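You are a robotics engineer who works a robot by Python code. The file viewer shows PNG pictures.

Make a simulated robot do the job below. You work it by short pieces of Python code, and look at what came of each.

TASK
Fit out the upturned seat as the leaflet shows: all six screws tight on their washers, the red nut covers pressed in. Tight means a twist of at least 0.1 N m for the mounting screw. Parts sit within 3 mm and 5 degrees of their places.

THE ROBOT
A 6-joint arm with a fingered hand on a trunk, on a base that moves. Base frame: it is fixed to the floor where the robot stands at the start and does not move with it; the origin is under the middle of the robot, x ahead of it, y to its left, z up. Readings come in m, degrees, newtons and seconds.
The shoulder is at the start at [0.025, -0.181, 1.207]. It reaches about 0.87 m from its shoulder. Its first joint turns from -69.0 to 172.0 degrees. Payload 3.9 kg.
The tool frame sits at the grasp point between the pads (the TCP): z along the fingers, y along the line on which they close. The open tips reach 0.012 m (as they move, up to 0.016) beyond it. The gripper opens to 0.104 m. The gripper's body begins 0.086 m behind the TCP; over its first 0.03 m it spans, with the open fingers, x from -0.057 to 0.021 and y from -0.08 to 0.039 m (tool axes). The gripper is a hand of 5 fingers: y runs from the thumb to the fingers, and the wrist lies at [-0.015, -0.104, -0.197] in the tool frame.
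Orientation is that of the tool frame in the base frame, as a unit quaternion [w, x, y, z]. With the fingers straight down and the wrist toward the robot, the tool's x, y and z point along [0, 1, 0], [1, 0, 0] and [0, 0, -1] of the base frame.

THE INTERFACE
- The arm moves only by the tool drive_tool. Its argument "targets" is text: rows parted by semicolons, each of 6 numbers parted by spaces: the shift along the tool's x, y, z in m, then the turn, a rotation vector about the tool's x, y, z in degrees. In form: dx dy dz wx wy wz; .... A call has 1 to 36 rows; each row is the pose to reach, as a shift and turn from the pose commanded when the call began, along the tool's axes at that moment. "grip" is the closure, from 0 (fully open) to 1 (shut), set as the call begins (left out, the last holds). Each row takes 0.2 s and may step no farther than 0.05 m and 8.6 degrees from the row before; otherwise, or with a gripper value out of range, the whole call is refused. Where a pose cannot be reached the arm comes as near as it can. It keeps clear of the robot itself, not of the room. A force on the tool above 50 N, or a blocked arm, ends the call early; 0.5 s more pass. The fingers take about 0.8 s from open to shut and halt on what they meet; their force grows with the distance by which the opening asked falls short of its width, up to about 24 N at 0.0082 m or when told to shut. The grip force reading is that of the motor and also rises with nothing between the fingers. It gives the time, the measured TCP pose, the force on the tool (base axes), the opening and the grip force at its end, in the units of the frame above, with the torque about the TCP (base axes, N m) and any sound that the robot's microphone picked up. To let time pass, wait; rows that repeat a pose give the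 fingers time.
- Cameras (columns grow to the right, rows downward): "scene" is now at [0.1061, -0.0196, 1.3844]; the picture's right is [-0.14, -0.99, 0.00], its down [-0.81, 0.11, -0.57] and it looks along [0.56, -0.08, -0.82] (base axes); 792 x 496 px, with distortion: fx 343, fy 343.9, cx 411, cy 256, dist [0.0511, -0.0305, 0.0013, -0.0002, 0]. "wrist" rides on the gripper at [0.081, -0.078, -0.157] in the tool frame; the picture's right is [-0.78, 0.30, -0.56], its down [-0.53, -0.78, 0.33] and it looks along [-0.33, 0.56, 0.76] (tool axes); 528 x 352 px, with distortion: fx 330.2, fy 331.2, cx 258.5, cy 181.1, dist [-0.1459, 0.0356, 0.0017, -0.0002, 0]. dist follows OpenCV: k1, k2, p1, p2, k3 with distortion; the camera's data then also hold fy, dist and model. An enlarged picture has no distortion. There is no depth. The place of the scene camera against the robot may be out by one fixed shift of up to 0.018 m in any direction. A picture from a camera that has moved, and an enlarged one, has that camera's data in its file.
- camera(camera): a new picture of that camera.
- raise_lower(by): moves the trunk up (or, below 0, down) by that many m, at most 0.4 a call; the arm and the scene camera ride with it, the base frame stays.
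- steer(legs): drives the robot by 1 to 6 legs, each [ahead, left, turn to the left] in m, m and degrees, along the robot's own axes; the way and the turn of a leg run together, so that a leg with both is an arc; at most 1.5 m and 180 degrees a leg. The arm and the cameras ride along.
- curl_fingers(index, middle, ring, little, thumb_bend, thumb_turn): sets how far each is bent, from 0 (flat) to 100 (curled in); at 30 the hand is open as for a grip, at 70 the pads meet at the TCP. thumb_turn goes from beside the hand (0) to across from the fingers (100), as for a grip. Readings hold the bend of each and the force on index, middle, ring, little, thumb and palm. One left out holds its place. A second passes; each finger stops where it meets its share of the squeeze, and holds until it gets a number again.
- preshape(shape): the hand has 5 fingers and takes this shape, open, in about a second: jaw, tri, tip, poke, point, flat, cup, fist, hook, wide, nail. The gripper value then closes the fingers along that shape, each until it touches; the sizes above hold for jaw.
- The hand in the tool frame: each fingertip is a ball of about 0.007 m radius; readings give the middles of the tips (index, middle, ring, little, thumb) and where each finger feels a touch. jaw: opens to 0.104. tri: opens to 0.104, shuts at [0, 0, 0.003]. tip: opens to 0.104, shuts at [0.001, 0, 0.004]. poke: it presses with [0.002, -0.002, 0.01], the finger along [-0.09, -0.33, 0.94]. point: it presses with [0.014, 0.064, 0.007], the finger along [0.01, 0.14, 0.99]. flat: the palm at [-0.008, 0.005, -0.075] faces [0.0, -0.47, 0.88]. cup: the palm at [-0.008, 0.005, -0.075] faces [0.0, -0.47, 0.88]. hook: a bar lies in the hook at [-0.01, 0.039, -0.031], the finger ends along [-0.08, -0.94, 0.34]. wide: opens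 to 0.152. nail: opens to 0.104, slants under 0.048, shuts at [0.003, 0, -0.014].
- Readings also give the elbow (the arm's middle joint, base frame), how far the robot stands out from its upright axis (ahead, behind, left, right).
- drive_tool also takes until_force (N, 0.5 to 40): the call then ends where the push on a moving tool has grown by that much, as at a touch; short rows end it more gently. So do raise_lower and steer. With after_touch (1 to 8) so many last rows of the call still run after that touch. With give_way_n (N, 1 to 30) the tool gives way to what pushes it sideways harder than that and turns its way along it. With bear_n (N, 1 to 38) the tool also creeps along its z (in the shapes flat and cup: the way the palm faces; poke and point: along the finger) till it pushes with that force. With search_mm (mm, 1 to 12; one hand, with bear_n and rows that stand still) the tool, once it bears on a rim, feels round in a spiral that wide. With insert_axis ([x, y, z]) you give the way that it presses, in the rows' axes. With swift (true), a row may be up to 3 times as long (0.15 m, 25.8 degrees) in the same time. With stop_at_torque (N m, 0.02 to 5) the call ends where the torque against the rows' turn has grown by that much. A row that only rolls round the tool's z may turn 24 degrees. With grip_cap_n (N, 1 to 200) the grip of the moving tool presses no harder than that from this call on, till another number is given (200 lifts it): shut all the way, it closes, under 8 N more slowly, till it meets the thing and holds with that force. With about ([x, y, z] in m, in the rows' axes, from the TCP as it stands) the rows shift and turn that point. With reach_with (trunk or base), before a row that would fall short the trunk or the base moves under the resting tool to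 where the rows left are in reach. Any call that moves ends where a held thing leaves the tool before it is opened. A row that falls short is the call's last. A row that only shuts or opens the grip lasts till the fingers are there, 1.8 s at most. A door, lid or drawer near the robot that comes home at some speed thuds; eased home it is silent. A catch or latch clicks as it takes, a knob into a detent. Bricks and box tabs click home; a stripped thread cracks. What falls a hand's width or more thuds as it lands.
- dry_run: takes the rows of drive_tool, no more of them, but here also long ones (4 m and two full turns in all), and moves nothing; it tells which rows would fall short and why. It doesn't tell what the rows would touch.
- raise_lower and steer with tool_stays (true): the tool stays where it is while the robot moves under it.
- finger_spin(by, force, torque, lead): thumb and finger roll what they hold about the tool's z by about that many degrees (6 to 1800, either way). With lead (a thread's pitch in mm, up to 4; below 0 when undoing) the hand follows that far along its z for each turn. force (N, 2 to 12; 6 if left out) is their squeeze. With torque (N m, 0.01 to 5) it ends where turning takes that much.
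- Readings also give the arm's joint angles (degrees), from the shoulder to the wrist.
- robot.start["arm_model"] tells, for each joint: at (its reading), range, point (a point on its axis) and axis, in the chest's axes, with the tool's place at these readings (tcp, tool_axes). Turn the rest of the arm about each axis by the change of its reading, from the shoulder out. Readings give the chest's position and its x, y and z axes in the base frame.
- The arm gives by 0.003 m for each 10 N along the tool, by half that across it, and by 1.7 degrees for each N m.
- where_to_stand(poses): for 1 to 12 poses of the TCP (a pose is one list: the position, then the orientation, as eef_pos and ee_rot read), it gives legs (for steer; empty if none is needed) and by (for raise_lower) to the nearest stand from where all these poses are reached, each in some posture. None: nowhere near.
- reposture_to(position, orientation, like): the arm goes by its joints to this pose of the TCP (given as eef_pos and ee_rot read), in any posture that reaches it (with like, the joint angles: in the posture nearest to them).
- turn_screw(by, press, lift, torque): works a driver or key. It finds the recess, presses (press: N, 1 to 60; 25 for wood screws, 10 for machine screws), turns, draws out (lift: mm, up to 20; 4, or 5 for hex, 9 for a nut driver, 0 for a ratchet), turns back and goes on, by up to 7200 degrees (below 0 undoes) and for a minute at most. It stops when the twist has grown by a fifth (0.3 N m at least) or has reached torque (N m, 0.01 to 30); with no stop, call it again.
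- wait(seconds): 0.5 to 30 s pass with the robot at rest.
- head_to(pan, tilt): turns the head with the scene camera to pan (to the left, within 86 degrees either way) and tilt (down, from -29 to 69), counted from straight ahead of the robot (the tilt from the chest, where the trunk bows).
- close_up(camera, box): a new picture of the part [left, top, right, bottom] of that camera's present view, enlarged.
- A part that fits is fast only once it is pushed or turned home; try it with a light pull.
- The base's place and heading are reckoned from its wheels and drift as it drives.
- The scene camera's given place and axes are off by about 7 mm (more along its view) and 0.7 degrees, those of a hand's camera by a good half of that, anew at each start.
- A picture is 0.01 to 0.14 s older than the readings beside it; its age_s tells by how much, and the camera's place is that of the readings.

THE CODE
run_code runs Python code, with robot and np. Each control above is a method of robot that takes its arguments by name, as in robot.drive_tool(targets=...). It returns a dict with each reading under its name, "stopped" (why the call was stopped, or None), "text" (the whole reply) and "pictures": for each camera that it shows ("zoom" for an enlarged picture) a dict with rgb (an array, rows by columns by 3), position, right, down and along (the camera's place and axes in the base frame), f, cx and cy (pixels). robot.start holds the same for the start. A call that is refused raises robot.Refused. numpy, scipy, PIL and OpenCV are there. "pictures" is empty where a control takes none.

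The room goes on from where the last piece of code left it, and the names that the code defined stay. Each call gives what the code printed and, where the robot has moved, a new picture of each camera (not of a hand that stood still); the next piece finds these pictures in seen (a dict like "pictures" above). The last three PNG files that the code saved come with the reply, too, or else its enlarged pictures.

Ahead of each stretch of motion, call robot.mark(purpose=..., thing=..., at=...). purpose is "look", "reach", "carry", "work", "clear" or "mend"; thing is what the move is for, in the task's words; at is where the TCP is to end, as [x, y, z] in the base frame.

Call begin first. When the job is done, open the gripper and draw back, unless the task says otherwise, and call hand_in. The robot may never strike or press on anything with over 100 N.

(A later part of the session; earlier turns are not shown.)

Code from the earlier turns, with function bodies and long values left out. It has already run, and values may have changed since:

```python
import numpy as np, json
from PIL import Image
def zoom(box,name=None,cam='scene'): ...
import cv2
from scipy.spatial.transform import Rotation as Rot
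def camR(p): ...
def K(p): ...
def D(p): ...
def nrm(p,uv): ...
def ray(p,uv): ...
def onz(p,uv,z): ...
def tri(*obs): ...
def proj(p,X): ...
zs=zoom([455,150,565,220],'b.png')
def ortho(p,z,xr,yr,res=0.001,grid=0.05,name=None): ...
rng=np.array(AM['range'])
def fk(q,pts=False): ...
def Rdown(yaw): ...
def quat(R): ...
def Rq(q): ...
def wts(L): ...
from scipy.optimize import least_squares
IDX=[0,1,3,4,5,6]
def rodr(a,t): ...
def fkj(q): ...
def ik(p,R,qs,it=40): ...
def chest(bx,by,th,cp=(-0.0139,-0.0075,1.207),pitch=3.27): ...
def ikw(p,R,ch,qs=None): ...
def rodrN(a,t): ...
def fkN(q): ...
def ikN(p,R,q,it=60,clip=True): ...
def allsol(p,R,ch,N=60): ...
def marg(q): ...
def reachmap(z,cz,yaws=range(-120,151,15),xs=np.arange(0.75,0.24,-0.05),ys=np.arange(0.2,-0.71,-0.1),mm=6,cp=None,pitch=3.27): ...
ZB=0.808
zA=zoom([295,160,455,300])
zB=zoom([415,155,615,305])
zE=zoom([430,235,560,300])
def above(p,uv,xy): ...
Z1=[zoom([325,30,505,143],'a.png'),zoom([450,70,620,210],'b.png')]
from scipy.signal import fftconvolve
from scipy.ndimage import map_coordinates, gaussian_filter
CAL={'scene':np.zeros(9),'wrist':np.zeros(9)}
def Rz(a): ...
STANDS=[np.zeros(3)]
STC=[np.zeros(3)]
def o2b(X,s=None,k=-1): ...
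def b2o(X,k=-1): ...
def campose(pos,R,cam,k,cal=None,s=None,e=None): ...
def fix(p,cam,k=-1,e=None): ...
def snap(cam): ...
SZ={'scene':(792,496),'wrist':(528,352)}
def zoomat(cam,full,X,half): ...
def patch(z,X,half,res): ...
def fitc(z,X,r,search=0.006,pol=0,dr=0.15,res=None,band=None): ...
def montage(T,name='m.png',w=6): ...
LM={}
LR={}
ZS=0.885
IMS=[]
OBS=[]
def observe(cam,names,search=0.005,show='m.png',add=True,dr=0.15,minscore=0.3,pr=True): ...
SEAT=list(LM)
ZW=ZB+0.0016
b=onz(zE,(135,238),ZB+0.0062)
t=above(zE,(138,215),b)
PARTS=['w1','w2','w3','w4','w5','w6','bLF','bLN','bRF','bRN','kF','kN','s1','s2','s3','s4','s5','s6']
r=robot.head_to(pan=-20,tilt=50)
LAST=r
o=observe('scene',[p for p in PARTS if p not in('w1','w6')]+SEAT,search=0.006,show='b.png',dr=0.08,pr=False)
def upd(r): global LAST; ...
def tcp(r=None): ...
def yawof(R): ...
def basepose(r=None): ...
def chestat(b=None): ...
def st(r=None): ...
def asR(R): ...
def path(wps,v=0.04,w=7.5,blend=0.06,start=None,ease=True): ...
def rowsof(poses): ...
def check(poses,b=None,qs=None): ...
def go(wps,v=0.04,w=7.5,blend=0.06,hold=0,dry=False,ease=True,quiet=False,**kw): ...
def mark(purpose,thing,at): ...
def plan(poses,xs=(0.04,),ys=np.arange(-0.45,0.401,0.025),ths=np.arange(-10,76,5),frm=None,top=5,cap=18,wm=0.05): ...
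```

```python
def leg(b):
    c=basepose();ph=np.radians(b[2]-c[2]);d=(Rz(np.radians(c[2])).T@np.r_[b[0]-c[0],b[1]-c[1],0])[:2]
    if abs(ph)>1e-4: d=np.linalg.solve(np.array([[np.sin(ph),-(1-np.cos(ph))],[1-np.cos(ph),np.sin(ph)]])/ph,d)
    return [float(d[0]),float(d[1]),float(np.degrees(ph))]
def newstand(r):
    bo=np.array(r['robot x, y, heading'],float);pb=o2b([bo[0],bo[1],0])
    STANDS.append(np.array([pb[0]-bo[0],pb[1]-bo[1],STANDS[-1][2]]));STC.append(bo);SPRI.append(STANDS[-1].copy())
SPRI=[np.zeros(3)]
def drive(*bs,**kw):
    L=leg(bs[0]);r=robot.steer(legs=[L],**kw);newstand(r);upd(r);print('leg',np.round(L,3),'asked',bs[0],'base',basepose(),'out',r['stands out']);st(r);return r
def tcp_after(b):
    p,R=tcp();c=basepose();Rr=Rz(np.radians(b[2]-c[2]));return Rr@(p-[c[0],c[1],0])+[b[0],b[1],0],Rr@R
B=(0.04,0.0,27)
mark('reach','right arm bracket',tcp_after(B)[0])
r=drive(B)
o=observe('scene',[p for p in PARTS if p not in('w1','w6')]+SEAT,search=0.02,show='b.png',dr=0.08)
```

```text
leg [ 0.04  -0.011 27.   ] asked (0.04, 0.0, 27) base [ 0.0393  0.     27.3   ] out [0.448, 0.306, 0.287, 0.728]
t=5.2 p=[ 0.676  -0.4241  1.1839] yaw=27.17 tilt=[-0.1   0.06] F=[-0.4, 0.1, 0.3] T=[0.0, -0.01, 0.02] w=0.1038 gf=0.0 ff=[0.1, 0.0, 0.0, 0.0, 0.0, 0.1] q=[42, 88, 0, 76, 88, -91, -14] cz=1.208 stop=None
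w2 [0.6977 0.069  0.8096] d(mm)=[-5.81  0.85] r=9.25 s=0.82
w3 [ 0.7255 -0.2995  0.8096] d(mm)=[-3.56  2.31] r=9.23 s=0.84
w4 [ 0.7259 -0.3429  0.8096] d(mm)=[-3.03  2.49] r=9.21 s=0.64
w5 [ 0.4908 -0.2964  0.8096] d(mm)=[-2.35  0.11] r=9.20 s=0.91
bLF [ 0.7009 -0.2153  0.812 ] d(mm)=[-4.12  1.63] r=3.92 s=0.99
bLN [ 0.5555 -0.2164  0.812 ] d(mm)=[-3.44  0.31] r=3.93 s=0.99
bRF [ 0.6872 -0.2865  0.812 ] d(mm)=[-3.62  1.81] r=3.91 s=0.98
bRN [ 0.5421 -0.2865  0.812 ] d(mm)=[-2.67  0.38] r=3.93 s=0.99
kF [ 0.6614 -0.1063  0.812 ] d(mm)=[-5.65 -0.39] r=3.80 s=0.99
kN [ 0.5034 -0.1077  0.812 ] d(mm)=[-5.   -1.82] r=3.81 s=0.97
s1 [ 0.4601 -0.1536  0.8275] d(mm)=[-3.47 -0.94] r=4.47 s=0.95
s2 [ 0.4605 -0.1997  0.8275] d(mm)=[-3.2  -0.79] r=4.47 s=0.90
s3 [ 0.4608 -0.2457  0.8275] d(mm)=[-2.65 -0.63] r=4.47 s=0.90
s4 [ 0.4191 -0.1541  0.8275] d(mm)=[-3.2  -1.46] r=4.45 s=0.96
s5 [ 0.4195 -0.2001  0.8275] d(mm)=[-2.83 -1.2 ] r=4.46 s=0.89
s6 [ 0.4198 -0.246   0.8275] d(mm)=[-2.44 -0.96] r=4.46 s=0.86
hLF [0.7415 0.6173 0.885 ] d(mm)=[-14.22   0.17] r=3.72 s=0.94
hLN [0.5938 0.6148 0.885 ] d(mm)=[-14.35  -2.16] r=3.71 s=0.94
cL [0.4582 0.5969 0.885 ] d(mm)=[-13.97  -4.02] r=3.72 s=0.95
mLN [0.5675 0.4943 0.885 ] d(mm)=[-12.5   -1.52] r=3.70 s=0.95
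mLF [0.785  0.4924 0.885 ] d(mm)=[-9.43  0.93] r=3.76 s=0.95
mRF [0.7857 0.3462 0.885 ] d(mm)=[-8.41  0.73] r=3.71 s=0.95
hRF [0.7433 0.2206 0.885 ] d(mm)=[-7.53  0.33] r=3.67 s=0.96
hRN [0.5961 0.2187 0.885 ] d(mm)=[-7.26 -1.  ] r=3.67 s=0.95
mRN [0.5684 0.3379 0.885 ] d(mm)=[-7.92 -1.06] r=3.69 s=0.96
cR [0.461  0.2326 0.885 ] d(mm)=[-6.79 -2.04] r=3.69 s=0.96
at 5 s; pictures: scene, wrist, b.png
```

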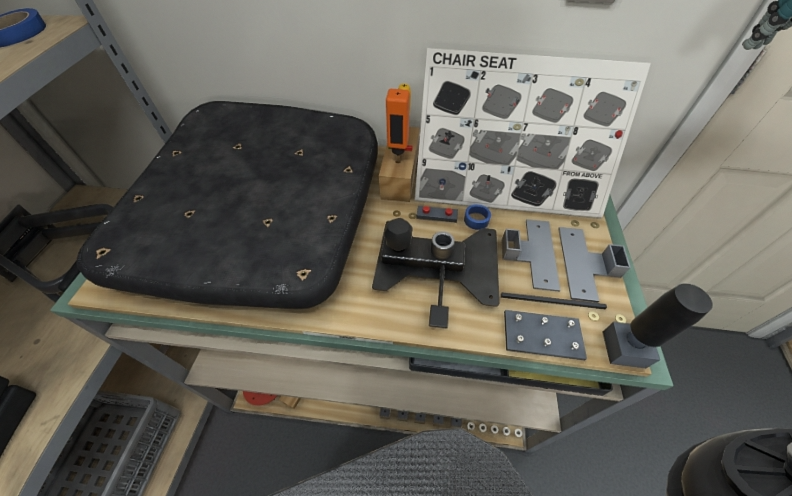

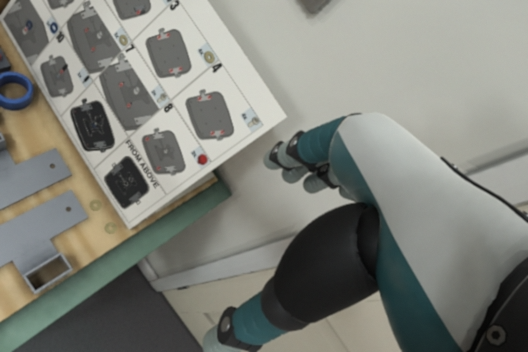

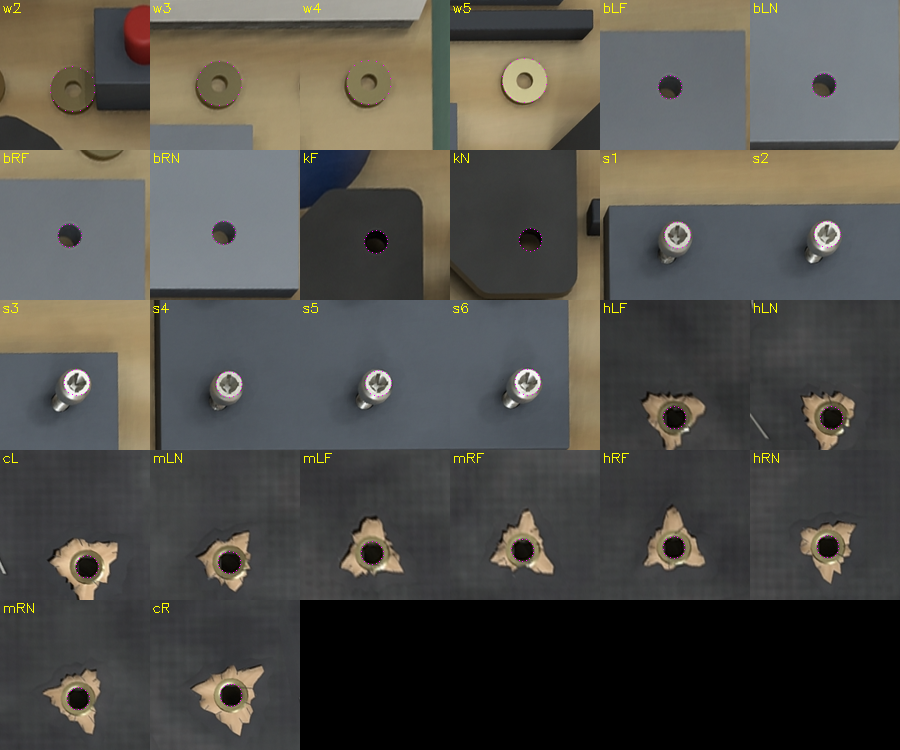

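```python
for n in ['hLF','hLN','cL','mLN']: LM[n]=o[n]['C']+[0.008,0,0]
o=observe('wrist',['w3','w4','bRF','bLF'],search=0.02,show='b.png',dr=0.08)
from scipy.sparse import lil_matrix
def grp(n):
    if n in GRP: return GRP[n]
    if n in SEAT: return 'seat'
    return {'w':'wash','b':'brk','k':'mech','s':'scr'}.get(n[0],n)
GRP={}
ZPRI={}   # group -> (z,sigma)
SIG={'scene':0.00012,'wrist':0.00025}
ESIG={'scene':np.array([.0007]*3+[.0003]*3),'wrist':np.array([.001]*3+[.0003]*3)}
CSIG={'scene':np.array([.01]*3+[.006]*3+[.012]*3),'wrist':np.array([.006]*3+[.003]*3+[1e-5]*3)}
def ba(pr=True,top=4):
    names=sorted({o[1] for o in OBS});G=sorted({grp(n) for n in names});ni={n:i for i,n in enumerate(names)};gi_={g:i for i,g in enumerate(G)}
    nS,nI,nL=len(STANDS),len(IMS),len(names)
    x0=np.r_[CAL['scene'],CAL['wrist'],np.ravel(STANDS),np.ravel([im['e'] for im in IMS]),np.ravel([LM[n][:2] for n in names]),[np.mean([LM[n][2] for n in names if grp(n)==g]) for g in G]]
    a=18;b=a+3*nS;c=b+6*nI;d=c+2*nL
    oi=np.array([o[0] for o in OBS]);ol=np.array([ni[o[1]] for o in OBS]);og=np.array([gi_[grp(o[1])] for o in OBS]);ou=np.array([o[2] for o in OBS])
    osig=np.array([SIG[IMS[i]['cam']] for i in oi]);isw=np.array([im['cam']=='wrist' for im in IMS]);ik_=np.array([im['k'] for im in IMS])
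    P0=np.array([im['pos'] for im in IMS]);R0=np.array([im['R'] for im in IMS]);es=np.array([ESIG[im['cam']] for im in IMS]).ravel()
    SC=np.array(STC);cen=np.c_[SC[:,:2],np.zeros(nS)];Rh=Rot.from_euler('z',SC[:,2:3],degrees=True).as_matrix()
    ssig=np.tile([0.03,0.03,0.05],(nS,1));ssig[0]=1e-5
    z0=x0[d:].copy();zs_=np.full(len(G),0.03)
    for g,(z,s) in ZPRI.items():
        if g in gi_: z0[gi_[g]]=z;zs_[gi_[g]]=s
    def rep(x):
        cal=np.where(isw[:,None],x[9:18],x[:9]);S=x[a:b].reshape(-1,3);E=x[b:c].reshape(-1,6);L=np.c_[x[c:d].reshape(-1,2)[ol],x[d:][og]]
        p=P0+np.einsum('nij,nj->ni',R0,cal[:,3:6])+np.einsum('nij,nj->ni',Rh[ik_],cal[:,6:9])+E[:,3:]
        R=Rot.from_rotvec(E[:,:3]).as_matrix()@R0@Rot.from_rotvec(cal[:,:3]).as_matrix()
        Rs=Rot.from_euler('z',S[:,2:3]).as_matrix()[ik_];p=np.einsum('nij,nj->ni',Rs,p-cen[ik_])+cen[ik_]+np.c_[S[:,:2],np.zeros(nS)][ik_];R=Rs@R
        xc=np.einsum('nji,nj->ni',R[oi],L-p[oi]);return (xc[:,:2]/xc[:,2:]-ou),xc[:,2]
    wt=np.ones(len(OBS))
    def f(x):
        e,z=rep(x);e=e/np.hypot(osig,0.00005/z)[:,None]*wt[:,None]
        return np.r_[e.ravel(),x[:9]/CSIG['scene'],x[9:18]/CSIG['wrist'],((x[a:b].reshape(-1,3)-np.array(SPRI))/ssig).ravel(),x[b:c]/es,(x[d:]-z0)/zs_]
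    x=x0.copy()
    for it in range(8):
        r0=f(x);J=np.empty((len(r0),len(x)))
        for j in range(len(x)):
            xx=x.copy();xx[j]+=1e-7;J[:,j]=(f(xx)-r0)/1e-7
        H=J.T@J+1e-3*np.eye(len(x));x=x-np.linalg.solve(H,J.T@r0)
        e,z=rep(x);en=np.linalg.norm(e,axis=1)/np.hypot(osig,0.00005/z)
        if it>=1: wt=1/np.sqrt(1+(en/2.5)**2)
    sd=np.sqrt(np.diag(np.linalg.inv(H)))
    CAL['scene']=x[:9];CAL['wrist']=x[9:18]
    for k in range(nS): STANDS[k]=x[a+3*k:a+3*k+3].copy()
    for i,im in enumerate(IMS): im['e']=x[b+6*i:b+6*i+6].copy()
    for n,i in ni.items(): LM[n]=np.r_[x[c+2*i:c+2*i+2],x[d+gi_[grp(n)]]]
    if pr:
        print('scene',(x[:9]*1000).round(1),'+-',(sd[:9]*1000).round(1));print('wrist',(x[9:15]*1000).round(1),'+-',(sd[9:15]*1000).round(1))
        print('z',{g:(round(x[d+i],4),round(sd[d+i]*1000,1)) for g,i in gi_.items()});print('stand',(STANDS[-1]*1000).round(1),'+-',(sd[b-3:b]*1000).round(1))
        print('median res',np.median(en).round(2),'worst',[(OBS[i][0],OBS[i][1],round(en[i],1)) for i in np.argsort(-en)[:top]],'e/sig rms',np.sqrt(np.mean((x[b:c]/es)**2)).round(2))
ba()
```

```text
w3 [ 0.7161 -0.2973  0.8096] d(mm)=[-12.94   4.52] r=9.06 s=0.63
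w4 [ 0.7162 -0.3404  0.8096] d(mm)=[-12.69   5.02] r=9.06 s=0.75
bRF [ 0.6779 -0.2834  0.812 ] d(mm)=[-12.88   4.91] r=3.83 s=0.98
bLF [ 0.6918 -0.2129  0.812 ] d(mm)=[-13.18   3.98] r=3.85 s=0.99
scene [-6.6  6.5  3.4 -1.  -0.   0.9  3.3  2.8 -2.9] +- [2.  3.7 4.3 5.6 5.5 5.5 7.1 9.5 6.2]
wrist [ 1.8 -0.2 -2.5  0.1  0.3 -0. ] +- [5.5 5.6 5.  3.  2.9 2.9]
z {'brk': (np.float64(0.813), np.float64(9.5)), 'mech': (np.float64(0.8247), np.float64(9.4)), 'scr': (np.float64(0.8283), np.float64(9.3)), 'seat': (np.float64(0.8885), np.float64(8.4)), 'wash': (np.float64(0.8097), np.float64(9.6))}
stand [ 5.2  4.6 -9.6] +- [5.1 4.  1. ]
median res 0.27 worst [(0, 'w4', np.float64(0.8)), (1, 'hRN', np.float64(0.7)), (0, 's4', np.float64(0.7)), (0, 's2', np.float64(0.7))] e/sig rms 0.08
at 5 s; pictures: b.png
```

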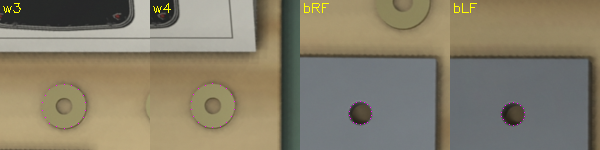

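```python
def sockpos(side):
    F,N=LM['b%sF'%side],LM['b%sN'%side];u=(F-N)/np.linalg.norm(F-N);v=np.array([-u[1],u[0],0])
    return (F+N)/2+v*0.067*(1 if side=='L' else -1),np.degrees(np.arctan2(u[1],u[0]))
sp,sa=sockpos('R');print(sp,sa)
hov=np.r_[sp[:2],0.89]
oo=go([(hov,90+sa)],dry=True)
for q,n,P in oo[::3]+oo[-1:]: print(P[2].round(2),P[4].round(2),P[5].round(2))
mark('reach','right arm bracket',hov)
r=upd(robot.preshape(shape='tri'));print(r['fingertips'],r['bend'])
p,R=tcp()
r=go([(p+(hov-p)*0.55,27+(90+sa-27)*0.6)],grip=0.45);print(r['fingertips'])
o=observe('wrist',['w3','w4','w5','w2','bRF','bLF','bRN','bLN','kF','kN'],search=0.008,show='b.png',dr=0.08)
ba()
```

```text
[ 0.6077 -0.3514  0.813 ] -0.7885861877837518
model: rows 10 worst err 0.1032 min margin 8 end q [ -6.  85.   0.  74. 126. -76. -87.]
would fall short: row 1, 2, 3, 4, 5, 6, 7, 8, 9, 10 (row 1: the arm can't take that pose from this posture; short by 0.015 m and 3.0 degrees; another posture of the arm reaches the last pose; with reach_with the robot looks for a place from which the rows are in reach)
fingertips at the last pose, as now bent (base frame): [[0.599, -0.29, 0.888], [0.616, -0.289, 0.887], [0.633, -0.289, 0.891], [0.648, -0.291, 0.91], [0.605, -0.407, 0.889]]
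[ 0.32 -0.43  1.23] [ 0.6  -0.49  1.37] [ 0.62 -0.47  1.32]
[ 0.36 -0.4   1.16] [ 0.64 -0.43  1.31] [ 0.66 -0.41  1.26]
[ 0.36 -0.39  1.29] [ 0.64 -0.44  1.17] [ 0.65 -0.41  1.12]
[ 0.32 -0.43  1.18] [ 0.62 -0.46  1.09] [ 0.62 -0.42  1.04]
[ 0.32 -0.43  1.18] [ 0.62 -0.46  1.09] [ 0.62 -0.42  1.04]
[[0.0087, 0.0578, 0.0028], [-0.0089, 0.0593, 0.004], [-0.0253, -0.0066, -0.0518], [-0.0362, -0.0088, -0.055], [0.0003, -0.0594, 0.0029]] [31.0, 30.0, 93.0, 92.0, 30.0, 97.0]
t=7.0 p=[ 0.6783 -0.4226  1.1789] yaw=28.27 tilt=[-0.29  0.18] F=[-0.3, 0.5, -0.9] T=[0.04, -0.01, 0.0] w=0.0604 gf=0.0 ff=[0.0, 0.0, 0.1, 0.0, 0.1, 0.0] q=[38, 91, 0, 76, 92, -88, -16] cz=1.206 stop=None
   > out of reach, approached as far as the arm can: row 1 (row 1: the arm can't take that pose from this posture; short by 0.009 m and 2.0 degrees)
   > joints allow a turn about the tool's z of: [0.0, 0.0]
[[0.0092, 0.0359, 0.0044], [-0.0095, 0.0382, 0.0041], [-0.025, -0.006, -0.0552], [-0.0361, -0.0078, -0.0619], [0.0, -0.0377, 0.0031]]
w3 [ 0.7198 -0.2997  0.8097] d(mm)=[ 1.4  -0.37] r=9.34 s=0.69
w4 [ 0.7199 -0.343   0.8097] d(mm)=[ 1.61 -0.71] r=9.08 s=0.88
bRF [ 0.6817 -0.286   0.813 ] d(mm)=[ 1.62 -0.59] r=3.86 s=0.99
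bLF [ 0.6961 -0.2156  0.813 ] d(mm)=[ 1.7  -0.48] r=3.85 s=0.99
scene [-6.5  6.6  3.4 -0.9 -0.4  0.9  4.6  2.3 -2.1] +- [2.  3.6 4.2 5.6 5.5 5.5 7.  9.5 6.2]
wrist [ 3.3 -0.6 -1.6 -0.1 -0.1  0. ] +- [5.4 5.5 5.  3.  2.9 2.9]
z {'brk': (np.float64(0.8153), np.float64(9.4)), 'mech': (np.float64(0.827), np.float64(9.3)), 'scr': (np.float64(0.8306), np.float64(9.2)), 'seat': (np.float64(0.8907), np.float64(8.3)), 'wash': (np.float64(0.8121), np.float64(9.5))}
stand [ 5.   3.7 -9.6] +- [5.1 4.  1. ]
median res 0.34 worst [(3, 'w3', np.float64(1.4)), (0, 'w4', np.float64(1.0)), (3, 'w4', np.float64(0.7)), (1, 'hRN', np.float64(0.7))] e/sig rms 0.37
at 7 s; pictures: scene, wrist, b.png
```

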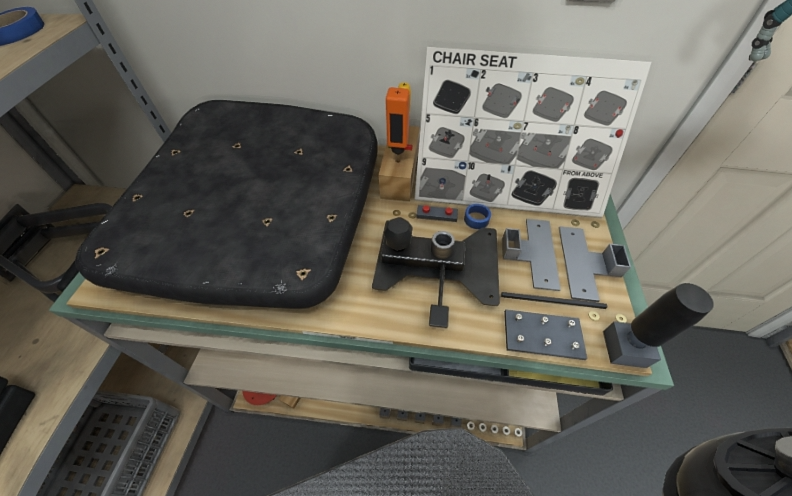

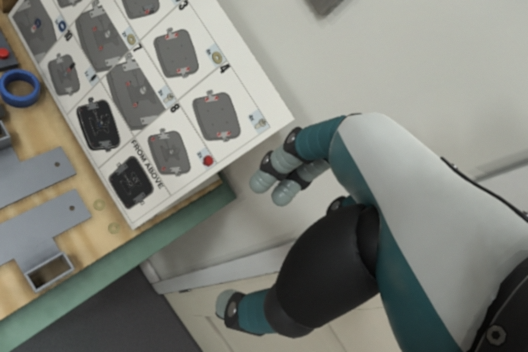

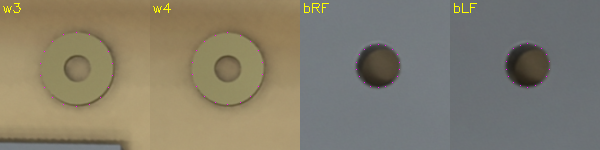

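```python
ESIG['wrist']=np.array([.0015]*3+[.0003]*3)
def fkw(q,b=None):
    c,Rc=chestat(b);p,R,J,P=fkj(np.array(q,float));return Rc@p+c,Rc@R,np.linalg.det(J)*1000,P@Rc.T+c
qn=np.array(LAST['joint angles']);print(qn,fkw(qn)[0]-tcp()[0],fkw(qn)[2])
sp,sa=sockpos('R');hov=np.r_[sp[:2],0.89]
for z in (0.835,0.89,1.0):
  print(z)
  for q in sorted(allsol(np.r_[sp[:2],z],Rdown(90+sa),chestat(),N=100),key=lambda q:-marg(q))[:3]: print(q.round(0),round(marg(q)),round(fkw(q)[2],3))
```

```text
[ 37.9  90.8   0.   75.6  92.2 -88.3 -15.7] [-0.0022  0.0045  0.0022] 0.0020866328837278025
0.835
[  2.  74.   0.  71. 112. -80. -87.] 35 -0.097
[  9.  66.   0.  44. -76.  89.  71.] 26 0.125
[-64. 105.   0.  58.   5.  64.  45.] 2 -0.11
0.89
[ -7.  87.   0.  74. 128. -74. -88.] 36 -0.045
[  4.  74.   0.  51. -67.  88.  76.] 27 0.082
[-41.  97.   0.  59. -19.  70.  60.] 25 -0.077
1.0
[141.  76.   0. -44. 165.  86.  62.] -46 -0.121
[ 139.   62.    0.  -47.   -5.  -84. -108.] -49 0.134
[-135.  112.    0.  -57.  -90. -113.  -80.] -69 -0.108
at 7 s; pictures: none, as the robot has not moved
```

```python
def qual(q,J):
    m=np.minimum(q-rng[:,0],rng[:,1]-q)[:,IDX].min(1)
    return np.minimum.reduce([m,(q[:,3]-15)*0.8,-q[:,5]-10,q[:,1]+12,85-q[:,1],-np.linalg.det(J)*1000*120])
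def plan(poses,xs=(0.04,),ys=np.arange(-0.5,0.401,0.025),ths=np.arange(-10,86,5),frm=None,top=3,cap=18,wm=0.04,pr=True):
    frm=basepose() if frm is None else np.array(frm,float)
    G=np.array([(x,y,t) for x in xs for y in ys for t in ths]);C=[chestat(g) for g in G];M=np.full(len(G),99.);Q=[]
    for p,R in poses:
        R=asR(R);pp=np.array([Rc.T@(np.array(p)-c) for c,Rc in C]);RR=np.array([Rc.T@R for c,Rc in C]);best=np.full(len(G),-99.);qb=np.zeros((len(G),7))
        for seed in ([50,30,0,60,20,-70,0],[30,55,0,70,70,-80,-30],[40,20,0,90,10,-90,60]):
            q,n,P=ikN(pp,RR,np.tile(np.array(seed,float),(len(G),1)),it=45)
            m=qual(q,fkN(q)[2]);m[n>5e-4]=-99
            k=m>best;best[k]=m[k];qb[k]=q[k]
        M=np.minimum(M,best);Q.append(qb)
    cost=np.hypot(np.linalg.norm(G[:,:2]-frm[:2],axis=1),np.radians(G[:,2]-frm[2])*0.45)-wm*np.minimum(M,cap)
    I=np.argsort(cost)[:top]
    if pr:
        for i in I: print(G[i],'margin %.0f'%M[i],[q[i].round().astype(int).tolist() for q in Q][:3])
    return G[I[0]]
b1=plan([((0.608,-0.351,0.83),90),((0.608,-0.351,0.97),90)])
b2=plan([((0.67,0.15,0.91),90),((0.67,0.15,0.97),90)],frm=b1)
b3=plan([((0.625,-0.15,0.83),90),((0.625,-0.15,0.97),90)],frm=b2)
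b4=plan([((0.67,0.685,0.91),90),((0.67,0.66,0.97),90)],frm=b3)
```

```text
[ 0.04 -0.05 20.  ] margin 14 [[23, 53, 0, 76, 86, -94, -77], [30, 63, 0, 85, 98, -101, -63]]
[ 0.04  -0.075 20.   ] margin 14 [[23, 51, 0, 79, 85, -93, -73], [31, 61, 0, 89, 96, -101, -59]]
[ 0.04  -0.025 20.   ] margin 13 [[24, 54, 0, 71, 87, -95, -81], [31, 65, 0, 81, 98, -102, -67]]
[ 0.04  -0.125 40.   ] margin 17 [[56, 5, 0, 62, 32, -91, -46], [61, 5, 0, 66, 32, -97, -42]]
[ 0.04 -0.15 45.  ] margin 18 [[55, 9, 0, 64, 33, -90, -43], [60, 9, 0, 67, 34, -97, -40]]
[ 0.04  0.05 45.  ] margin 18 [[30, 41, 0, 95, 66, -91, -35], [35, 43, 0, 98, 69, -97, -30]]
[ 0.04 -0.15 35.  ] margin 17 [[19, 37, 0, 99, 66, -87, -45], [30, 46, 0, 108, 78, -97, -30]]
[ 0.04  -0.075 30.   ] margin 17 [[19, 41, 0, 96, 72, -88, -51], [29, 51, 0, 104, 84, -97, -37]]
[ 0.04 -0.2  40.  ] margin 16 [[17, 38, 0, 100, 65, -84, -40], [28, 47, 0, 109, 75, -94, -25]]
[ 0.04   0.225 65.   ] margin 22 [[65, 20, 0, 42, 33, -76, -40], [62, 23, 0, 57, 35, -87, -34]]
[ 0.04  0.2  70.  ] margin 19 [[65, 24, 0, 40, 34, -74, -39], [62, 27, 0, 56, 37, -86, -33]]
[ 0.04  0.25 60.  ] margin 23 [[65, 15, 0, 44, 32, -78, -41], [63, 18, 0, 58, 34, -89, -35]]
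at 7 s; pictures: none, as the robot has not moved
```

```python
def go(wps,v=0.04,w=7.5,blend=0.06,hold=0,dry=False,ease=True,quiet=False,force=False,**kw):
    poses=path(wps,v,w,blend,ease=ease);poses+=[poses[-1]]*hold;rows=rowsof(poses)
    t=robot.dry_run(targets=rows)['text']
    if dry: o=check(poses);print(t);return o
    if 'would fall short' in t and not force: check(poses);raise Exception('not run: '+t)
    r=upd(robot.drive_tool(targets=rows,**kw))
    if not quiet or r['stopped']: st(r)
    return r
def goodq(p,R,b=None):
    S=allsol(p,asR(R),chestat(b),N=100)
    if not S: return None,-99
    Q=np.array(S);m=qual(Q,fkN(Q)[2]);return Q[m.argmax()],m.max()
def repost(p,R):
    q,m=goodq(p,R);print('like',q.round(0),round(m))
    r=upd(robot.reposture_to(position=[float(x) for x in b2o(p)],orientation=[float(x) for x in quat(Rz(-STANDS[-1][2])@asR(R))],like=[float(x) for x in q]));st(r);return r
SC_OK=[p for p in PARTS if p not in('w1','w6')]+SEAT
def register(names=None,search=0.018,show='reg.png',pr=False):
    o=observe('scene',names or SC_OK,search=search,show=None,dr=0.06,add=False,pr=False,minscore=0.5)
    N=list(o);A=np.array([o[n]['C'][:2] for n in N]);Bm=np.array([LM[n][:2] for n in N]);best=None
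    def fit(k):
        a,b=A[k]-A[k].mean(0),Bm[k]-Bm[k].mean(0);th=np.arctan2((a[:,0]*b[:,1]-a[:,1]*b[:,0]).sum(),(a*b).sum());R=Rz(th)[:2,:2];return th,Bm[k].mean(0)-R@A[k].mean(0),R
    for i in range(len(N)):
        for j in range(i):
            th,t,R=fit([i,j]);k=np.linalg.norm(A@R.T+t-Bm,axis=1)<0.003
            if best is None or k.sum()>best.sum(): best=k
    th,t,R=fit(best);res=(A@R.T+t-Bm)*1000
    c=STC[-1][:2];s=STANDS[-1];pb=R@(c+s[:2])+t;STANDS[-1]=np.r_[pb-c,s[2]+th]
    print('registered on %d/%d: shift at base %s mm, turn %.2f deg, rms %.2f mm; out:'%(best.sum(),len(N),((pb-c-s[:2])*1000).round(1),np.degrees(th),np.sqrt((res[best]**2).sum(1).mean())),[(n,res[i].round(1).tolist()) for i,n in enumerate(N) if not best[i]])
    return observe('scene',[n for i,n in enumerate(N) if best[i]],search=0.003,show=show,dr=0.06,pr=pr,minscore=0.5)
B=(0.04,-0.09,22)
mark('reach','right arm bracket',tcp_after(B)[0])
r=drive(B)
o=register(show=None);ba()
sp,sa=sockpos('R')
mid=np.r_[sp[:2]+[0.005,-0.03],1.0]
mark('reach','right arm bracket',mid)
r=repost(mid,70)
o=observe('wrist',['w3','w4','w5','w2','bRF','bLF','bRN','bLN','kF','kN'],search=0.008,show='b.png',dr=0.08)
ba()
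```

```text
leg [-0.043 -0.084 -4.749] asked (0.04, -0.09, 22) base [ 0.0398 -0.0958 22.2487] out [0.442, 0.312, 0.285, 0.727]
t=8.8 p=[ 0.6347 -0.5703  1.1783] yaw=23.53 tilt=[-0.32  0.35] F=[0.5, -0.4, 0.5] T=[0.0, 0.01, -0.01] w=0.0557 gf=0.1 ff=[0.0, 0.0, 0.0, 0.0, 0.1, 0.0] q=[38, 91, 0, 76, 92, -88, -16] cz=1.207 stop=None
registered on 26/26: shift at base [-0.9 -1.2] mm, turn 0.06 deg, rms 0.28 mm; out: []
scene [-5.9  7.2  3.3 -0.7 -0.4  1.1  4.6  1.2 -2.7] +- [1.3 3.4 4.2 5.6 5.5 5.5 7.  9.4 6.1]
wrist [ 2.7 -1.4 -1.6 -0.   0.  -0.1] +- [5.4 5.5 5.  3.  2.9 2.9]
z {'brk': (np.float64(0.8171), np.float64(9.3)), 'mech': (np.float64(0.8295), np.float64(9.1)), 'scr': (np.float64(0.8325), np.float64(9.1)), 'seat': (np.float64(0.8926), np.float64(8.1)), 'wash': (np.float64(0.8139), np.float64(9.4))}
stand [ 2.4  3.  -8.8] +- [4.2 2.1 1. ]
median res 0.45 worst [(4, 'w4', np.float64(6.2)), (3, 'w3', np.float64(1.7)), (4, 'cR', np.float64(0.9)), (1, 'hRN', np.float64(0.9))] e/sig rms 0.25
like [  3.  94.   0.  95. 121. -63. -50.] -9
t=11.8 p=[ 0.6137 -0.3819  1.0005] yaw=70.04 tilt=[-0.21  0.15] F=[0.0, 0.4, 0.1] T=[0.01, 0.0, -0.03] w=0.0559 gf=0.0 ff=[0.0, 0.0, 0.0, 0.0, 0.0, 0.1] q=[3, 95, 0, 96, 121, -63, -48] cz=1.204 stop=None
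w3 [ 0.7169 -0.3014  0.8139] d(mm)=[ 0.12 -1.04] r=9.59 s=0.76
w4 [ 0.7165 -0.344   0.8139] d(mm)=[-0.08 -0.88] r=9.54 s=0.77
w5 [ 0.4856 -0.2941  0.8139] d(mm)=[-0.97  0.02] r=9.11 s=0.95
w2 [0.6954 0.0637 0.8139] d(mm)=[1.32 1.17] r=9.52 s=0.55
bRF [ 0.679  -0.2869  0.8171] d(mm)=[ 0.19 -0.37] r=3.84 s=0.99
bLF [ 0.6935 -0.2165  0.8171] d(mm)=[0.41 0.14] r=3.84 s=0.99
bRN [ 0.5359 -0.2845  0.8171] d(mm)=[-0.75  0.02] r=3.89 s=0.99
bLN [ 0.5503 -0.2153  0.8171] d(mm)=[-0.48  0.38] r=3.85 s=0.99
kF [ 0.6454 -0.1053  0.8295] d(mm)=[0.51 0.83] r=3.64 s=0.99
kN [ 0.4932 -0.1042  0.8295] d(mm)=[-0.45  1.  ] r=3.66 s=0.98
scene [-5.8  7.5  4.1  0.4 -0.7  1.6  5.4 -3.6 -3.4] +- [0.9 3.1 4.1 5.4 5.4 5.4 5.8 5.8 5.9]
wrist [ 3.3 -2.9 -1.9  0.4  1.3 -0.2] +- [3.1 2.5 3.9 2.1 1.6 2.4]
z {'brk': (np.float64(0.8224), np.float64(3.3)), 'mech': (np.float64(0.8347), np.float64(3.3)), 'scr': (np.float64(0.8376), np.float64(3.3)), 'seat': (np.float64(0.8971), np.float64(3.2)), 'wash': (np.float64(0.8191), np.float64(3.3))}
stand [-0.3  2.7 -8.5] +- [1.2 1.3 1. ]
median res 0.44 worst [(4, 'w4', np.float64(5.7)), (5, 'w3', np.float64(2.6)), (3, 'w3', np.float64(2.4)), (5, 'bLF', np.float64(1.2))] e/sig rms 0.3
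at 12 s; pictures: scene, wrist, b.png
```

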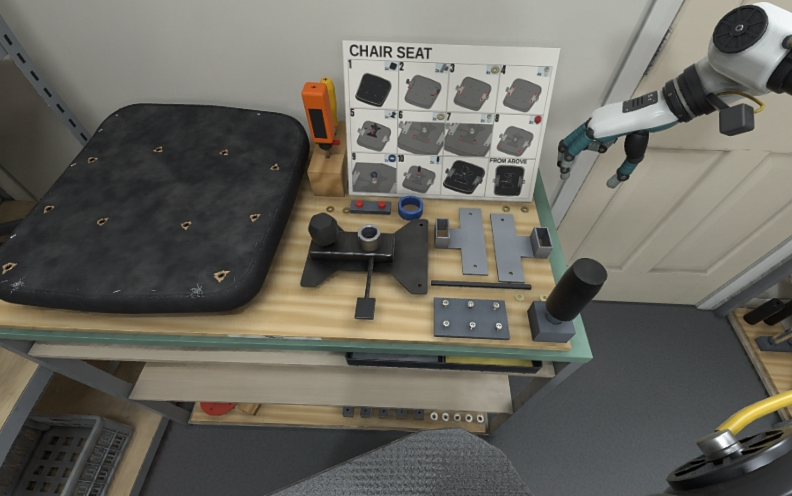

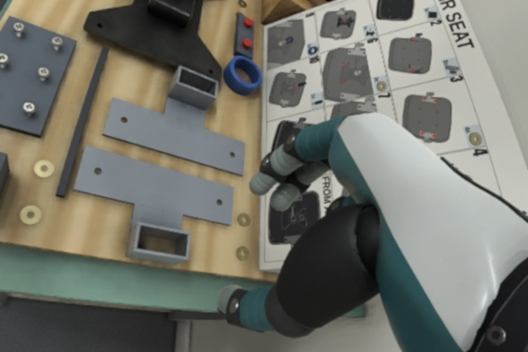

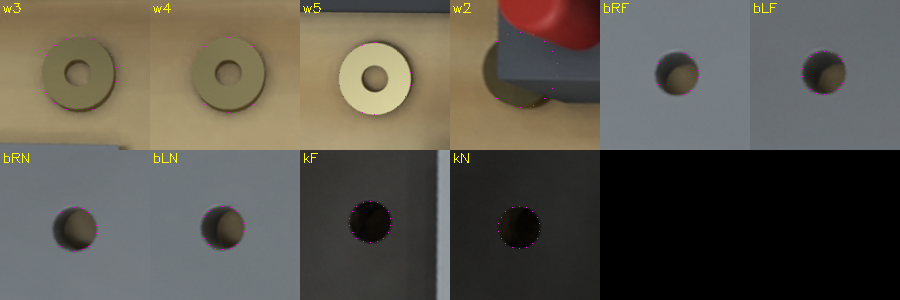

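```python
def drop(i,*ns):
    i=i%len(IMS); OBS[:]=[o for o in OBS if not(o[0]==i and o[1] in ns)]
drop(-1,'w2');drop(4,'w4');ba()
sp,sa=sockpos('R');print(sp,sa)
print(tcp()[0],fkw(LAST['joint angles'])[:3:2])
for p,y in [(mid,70),(np.r_[sp[:2],0.9],89),(np.r_[sp[:2],0.84],89),(np.r_[sp[:2],0.97],89)]:
  print(p,y)
  for q in sorted(allsol(p,Rdown(y),chestat(),N=200),key=lambda q:-marg(q))[:3]: print('  ',q.round(0),round(marg(q)),round(fkw(q)[2],3))
oo=go([(np.r_[sp[:2],0.9],90+sa)],dry=True)
for q,n,P in oo: print(q.round(0),round(n,4),round(fkw(q)[2],3))
fw=snap('wrist');fs=snap('scene')
X=np.r_[sp[:2],0.856]
a=patch(zoomat('wrist',fw,X,0.04),X,0.04,0.0002)[0];b=patch(zoomat('scene',fs,X,0.04),X,0.04,0.0002)[0]
def cross(im):
    im=im.copy();n=im.shape[0]//2;cv2.line(im,(n,0),(n,2*n),(255,0,255),1);cv2.line(im,(0,n),(2*n,n),(255,0,255),1);return im
Image.fromarray(np.hstack([cross(a),cross(b)])).save('a.png')
```

```text
scene [-5.3  8.   4.1  0.3 -0.6  1.7  5.3 -3.4 -4. ] +- [1.  3.2 4.1 5.4 5.4 5.4 5.8 5.8 5.9]
wrist [ 1.2 -3.3 -2.8  0.4  0.3 -0.2] +- [3.4 2.6 3.9 2.1 1.7 2.4]
z {'brk': (np.float64(0.8223), np.float64(3.4)), 'mech': (np.float64(0.8344), np.float64(3.3)), 'scr': (np.float64(0.8374), np.float64(3.4)), 'seat': (np.float64(0.8967), np.float64(3.3)), 'wash': (np.float64(0.819), np.float64(3.4))}
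stand [-0.3  2.7 -8.6] +- [1.3 1.3 1. ]
median res 0.42 worst [(5, 'w3', np.float64(3.0)), (3, 'w3', np.float64(2.2)), (1, 'bRF', np.float64(1.2)), (5, 'bRF', np.float64(1.1))] e/sig rms 0.28
[ 0.602  -0.3561  0.8223] -0.9138623736986833
[ 0.6111 -0.3821  1.0005] (array([ 0.6091, -0.3778,  1.0037]), np.float64(-0.00734387057198795))
[ 0.6118 -0.3825  1.    ] 70
   [-15.  98.   0.  75. -40.  62. 102.] 49 -0.077
   [  7.  90.   0.  95. 117. -67. -47.] 47 -0.023
   [ 19.  74.   0.  71. -76.  84. 115.] 31 0.086
[ 0.602  -0.3561  0.9   ] 89
   [ 19.  63.   0.  90.  97. -89. -63.] 26 -0.134
   [ 23.  59.   0.  64. -89.  94.  93.] 21 0.185
   [-48. 113.   0.  75.  -6.  55.  63.] 18 -0.144
[ 0.602  -0.3561  0.84  ] 89
   [ 17.  56.   0.  85.  90. -88. -69.] 27 -0.161
   [ 21.  54.   0.  59. -92.  90.  87.] 25 0.21
   [-61. 118.   0.  74.  11.  51.  49.] 5 -0.147
[ 0.602  -0.3561  0.97  ] 89
   [-33. 110.   0.  75. -19.  62.  75.] 33 -0.141
   [ 24.  68.   0.  92. 102. -93. -57.] 22 -0.114
   [ 29.  62.   0.  67. -87. 100. 100.] 15 0.162
model: rows 5 worst err 0.0001 min margin 26 end q [ 19.  63.   0.  90.  97. -89. -63.]
every row is in reach
fingertips at the last pose, as now bent (base frame): [[0.596, -0.318, 0.895], [0.613, -0.319, 0.895], [0.629, -0.361, 0.954], [0.64, -0.362, 0.962], [0.604, -0.391, 0.896]]
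[ 11.  84.   0.  95. 112. -72. -48.] 0.0001 -0.044
[ 14.  77.   0.  94. 106. -78. -52.] 0.0 -0.076
[ 17.  70.   0.  92. 101. -84. -57.] 0.0 -0.106
[ 18.  65.   0.  91.  98. -87. -61.] 0.0 -0.125
[ 19.  63.   0.  90.  97. -89. -63.] 0.0 -0.134
at 12 s; pictures: scene, wrist, a.png
```

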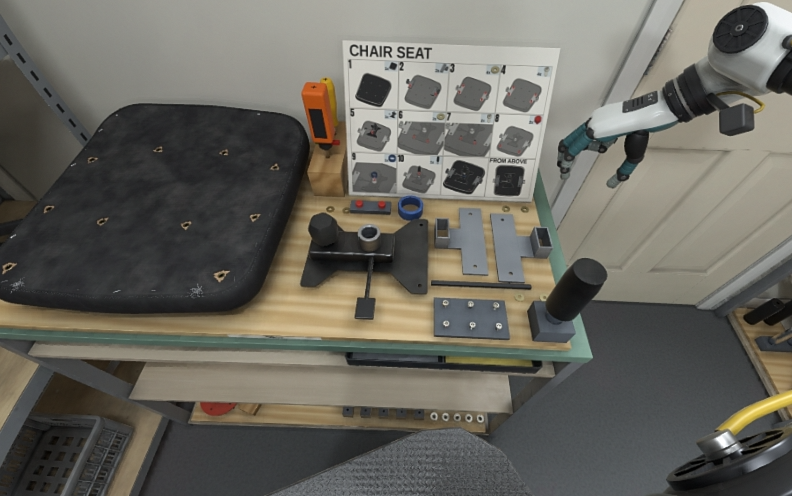

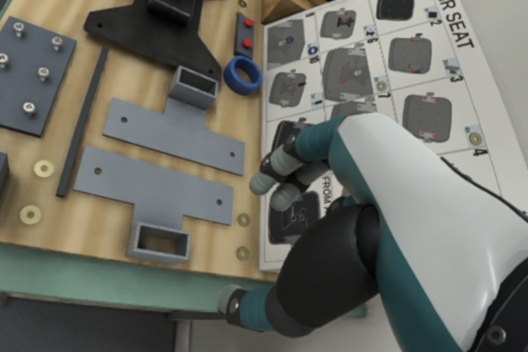

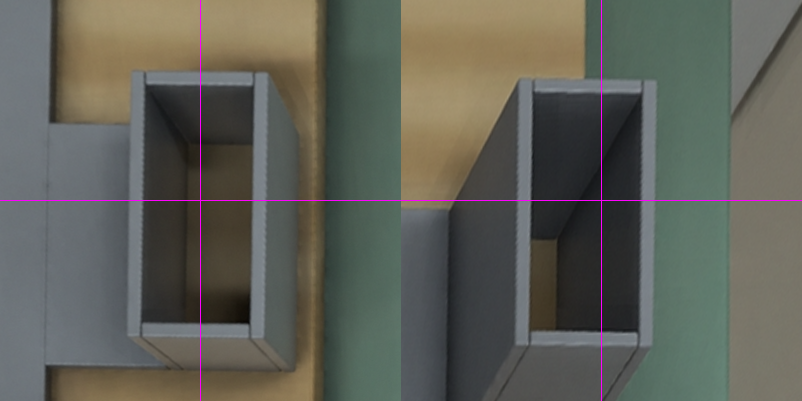

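```python
def sockpos(side):
    F,N=LM['b%sF'%side],LM['b%sN'%side];u=(F-N)/np.linalg.norm(F-N);v=np.array([-u[1],u[0],0])
    return (F+N)/2+v*0.0662*(1 if side=='L' else -1),np.degrees(np.arctan2(u[1],u[0]))
sp,sa=sockpos('R');hov=np.r_[sp[:2],0.885]
mark('reach','right arm bracket',np.r_[sp[:2],0.84])
r=go([(hov,90+sa)])
o=observe('wrist',['w5','bRF','bLF','bRN','bLN','kF','kN','s1','s2','s3','s6'],search=0.005,show='b.png',dr=0.08)
```

```text
t=13.2 p=[ 0.6013 -0.3546  0.8841] yaw=89.16 tilt=[ 0.34 -0.46] F=[0.0, -0.4, -0.3] T=[-0.01, -0.02, 0.01] w=0.0559 gf=0.0 ff=[0.0, 0.0, 0.0, 0.0, 0.0, 0.1] q=[17, 63, 0, 91, 96, -87, -63] cz=1.202 stop=None
   > joints allow a turn about the tool's z of: [30.0, -20.0]
w5 [ 0.483  -0.2979  0.819 ] d(mm)=[-0.29 -0.34] r=8.89 s=0.90
bRF [ 0.6715 -0.2903  0.8223] d(mm)=[-1.9  -0.09] r=3.77 s=0.97
bLF [ 0.6853 -0.2218  0.8223] d(mm)=[-2.16 -0.7 ] r=3.74 s=0.56
bRN [ 0.532  -0.2883  0.8223] d(mm)=[-0.74 -0.34] r=3.79 s=0.98
bLN [ 0.5458 -0.221   0.8223] d(mm)=[-0.93 -0.98] r=3.76 s=0.98
kF [ 0.6382 -0.1137  0.8344] d(mm)=[-1.91 -1.88] r=3.55 s=0.50
s2 [ 0.4549 -0.2049  0.8374] d(mm)=[ 0.08 -2.73] r=4.84 s=0.57
s3 [ 0.4545 -0.248   0.8374] d(mm)=[-0.   -1.02] r=4.29 s=0.75
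at 13 s; pictures: scene, wrist, b.png
```

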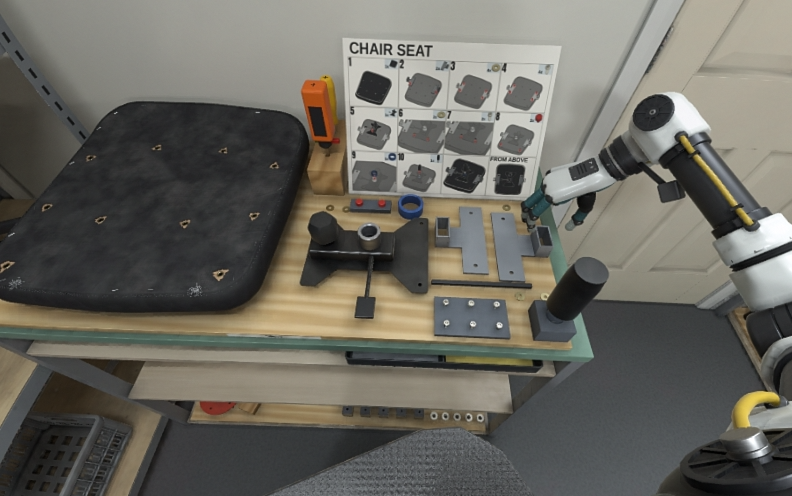

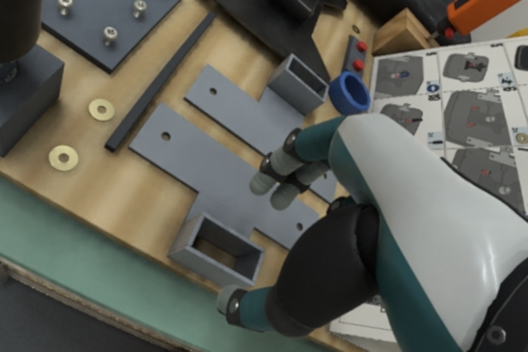

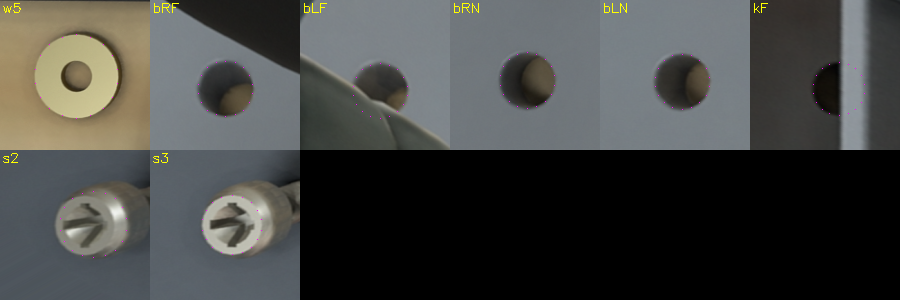

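```python
drop(-1,'s2','bLF','kF')
LM['w6']=LM['w5']+[0,-0.047,0]
LR['w6']=(0.009,0)
raw_n=len(IMS)
def more(cam,names,**kw):
    # add further landmarks to the last image of this camera (same pose)
    n0=len(IMS);o=observe(cam,names,**kw)
    if len(IMS)>n0:
        prev=[i for i in range(n0) if IMS[i]['cam']==cam][-1]
        if np.allclose(IMS[prev]['pos'],IMS[-1]['pos']) and IMS[prev]['k']==IMS[-1]['k']:
            IMS.pop()
            for ob in OBS:
                if ob[0]==n0: ob[0]=prev
    return o
o=more('wrist',['w6'],show=None)
o=observe('scene',[n for n in SC_OK if n not in('w3','w4','bRF')],search=0.004,dr=0.06,show=None,pr=False,minscore=0.6)
ba()
sp,sa=sockpos('R');print(sp,sa,tcp()[0])
def both(X,half=0.04,res=0.0002,name='a.png'):
    T=[]
    for cam in('wrist','scene'):
        z=zoomat(cam,snap(cam),X,half)
        if z is not None: T.append(cross(patch(z,np.array(X,float),half,res)[0]))
    im=np.hstack(T)
    if name: Image.fromarray(im).save(name)
    return im
_=both(np.r_[sp[:2],sp[2]+0.030])
```

```text
w6 [ 0.4831 -0.3442  0.819 ] d(mm)=[-0.19  0.29] r=8.89 s=0.92
scene [-5.3  6.6  2.7 -0.1 -0.1  1.3  2.9 -0.5 -2.9] +- [0.9 3.  3.9 5.4 5.4 5.4 5.7 5.6 5.9]
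wrist [ 2.6 -4.  -3.8  0.2  0.4 -0.2] +- [3.2 2.4 3.7 1.8 1.4 2.3]
z {'brk': (np.float64(0.819), np.float64(3.0)), 'mech': (np.float64(0.8315), np.float64(3.0)), 'scr': (np.float64(0.8342), np.float64(3.0)), 'seat': (np.float64(0.8942), np.float64(3.0)), 'wash': (np.float64(0.8158), np.float64(3.0))}
stand [ 1.3  3.7 -8.7] +- [0.9 1.2 0.9]
median res 0.44 worst [(5, 'w3', np.float64(3.1)), (3, 'w3', np.float64(2.4)), (5, 'bRF', np.float64(1.4)), (5, 'bLF', np.float64(1.2))] e/sig rms 0.45
[ 0.6034 -0.3525  0.819 ] -0.7956788169663789 [ 0.6029 -0.3536  0.8841]
at 13 s; pictures: a.png
```

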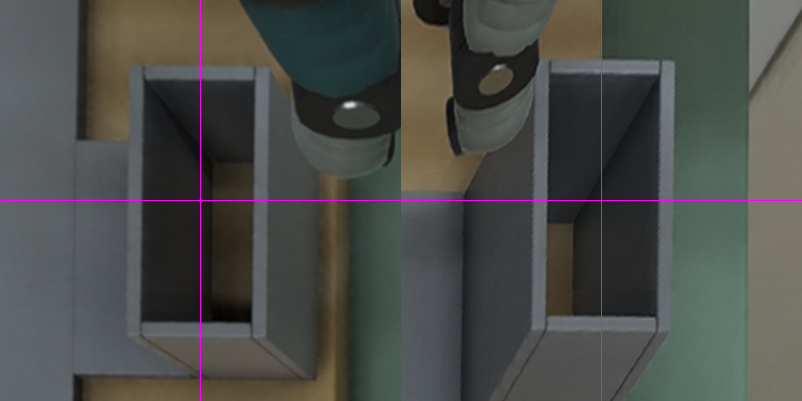

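```python
g=np.r_[sp[:2],0.837]
r=go([(g,90+sa)],v=0.02,until_force=6)
def grip(c,n=1,**kw):
    r=upd(robot.drive_tool(targets='; '.join(['0 0 0 0 0 0']*n),grip=c,**kw));st(r);print('   tips',r['fingertips']);return r
if not r['stopped']:
    r=grip(1.0)
    o=observe('wrist',['bRN','bLN','w5','w6','bRF'],search=0.005,show='a.png',dr=0.08,add=False)
    o=observe('scene',['bRN','bLN','bRF','bLF','w5'],search=0.005,show='b.png',dr=0.08,add=False)
```

```text
t=15.7 p=[ 0.6019 -0.3534  0.8373] yaw=89.04 tilt=[-0.11  0.35] F=[0.1, 0.0, 0.3] T=[-0.01, 0.03, 0.04] w=0.0559 gf=0.1 ff=[0.1, 0.0, 0.1, 0.0, 0.2, 0.1] q=[16, 57, 0, 86, 91, -87, -68] cz=1.202 stop=None
   > joints allow a turn about the tool's z of: [50.0, -30.0]
t=17.8 p=[ 0.6034 -0.3535  0.8385] yaw=89.16 tilt=[-0.11  0.35] F=[-0.8, -0.7, 0.5] T=[0.02, -0.02, 0.05] w=0.0204 gf=24.3 ff=[10.9, 11.8, 0.0, 0.1, 23.0, 0.1] q=[16, 57, 0, 87, 91, -87, -68] cz=1.202 stop=None
   > mean force: [-0.15, -0.07, 0.21]
   > touch: [[0.0084, 0.0131, 0.0043], [-0.0086, 0.0129, 0.0042], -, -, [0.0002, -0.0153, 0.003]]
   > joints allow a turn about the tool's z of: [50.0, -30.0]
   tips [[0.0078, 0.017, 0.004], [-0.0088, 0.0172, 0.0041], [-0.0245, -0.0063, -0.0605], [-0.0357, -0.0067, -0.0664], [-0.0003, -0.0194, 0.0027]]
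bRN [ 0.5325 -0.2852  0.819 ] d(mm)=[-0.94  0.12] r=3.87 s=0.98
bLN [ 0.5463 -0.2166  0.819 ] d(mm)=[-1.2   0.15] r=3.82 s=0.98
w5 [ 0.482  -0.2948  0.8158] d(mm)=[-1.66  0.19] r=9.08 s=0.78
w6 [ 0.4821 -0.3422  0.8158] d(mm)=[-1.76 -0.05] r=9.10 s=0.96
bRF [ 0.672  -0.2858  0.819 ] d(mm)=[-3.26  1.48] r=4.26 s=0.16
bRN [ 0.534  -0.2849  0.819 ] d(mm)=[0.48 0.45] r=3.87 s=0.99
bLN [ 0.5475 -0.2163  0.819 ] d(mm)=[0.01 0.45] r=3.86 s=0.99
bRF [ 0.6755 -0.287   0.819 ] d(mm)=[0.29 0.27] r=3.83 s=0.99
bLF [ 0.6893 -0.2171  0.819 ] d(mm)=[0.05 0.56] r=3.85 s=0.98
w5 [ 0.4837 -0.2945  0.8158] d(mm)=[-0.    0.45] r=9.01 s=0.68
at 18 s; pictures: scene, wrist, a.png, b.png
```

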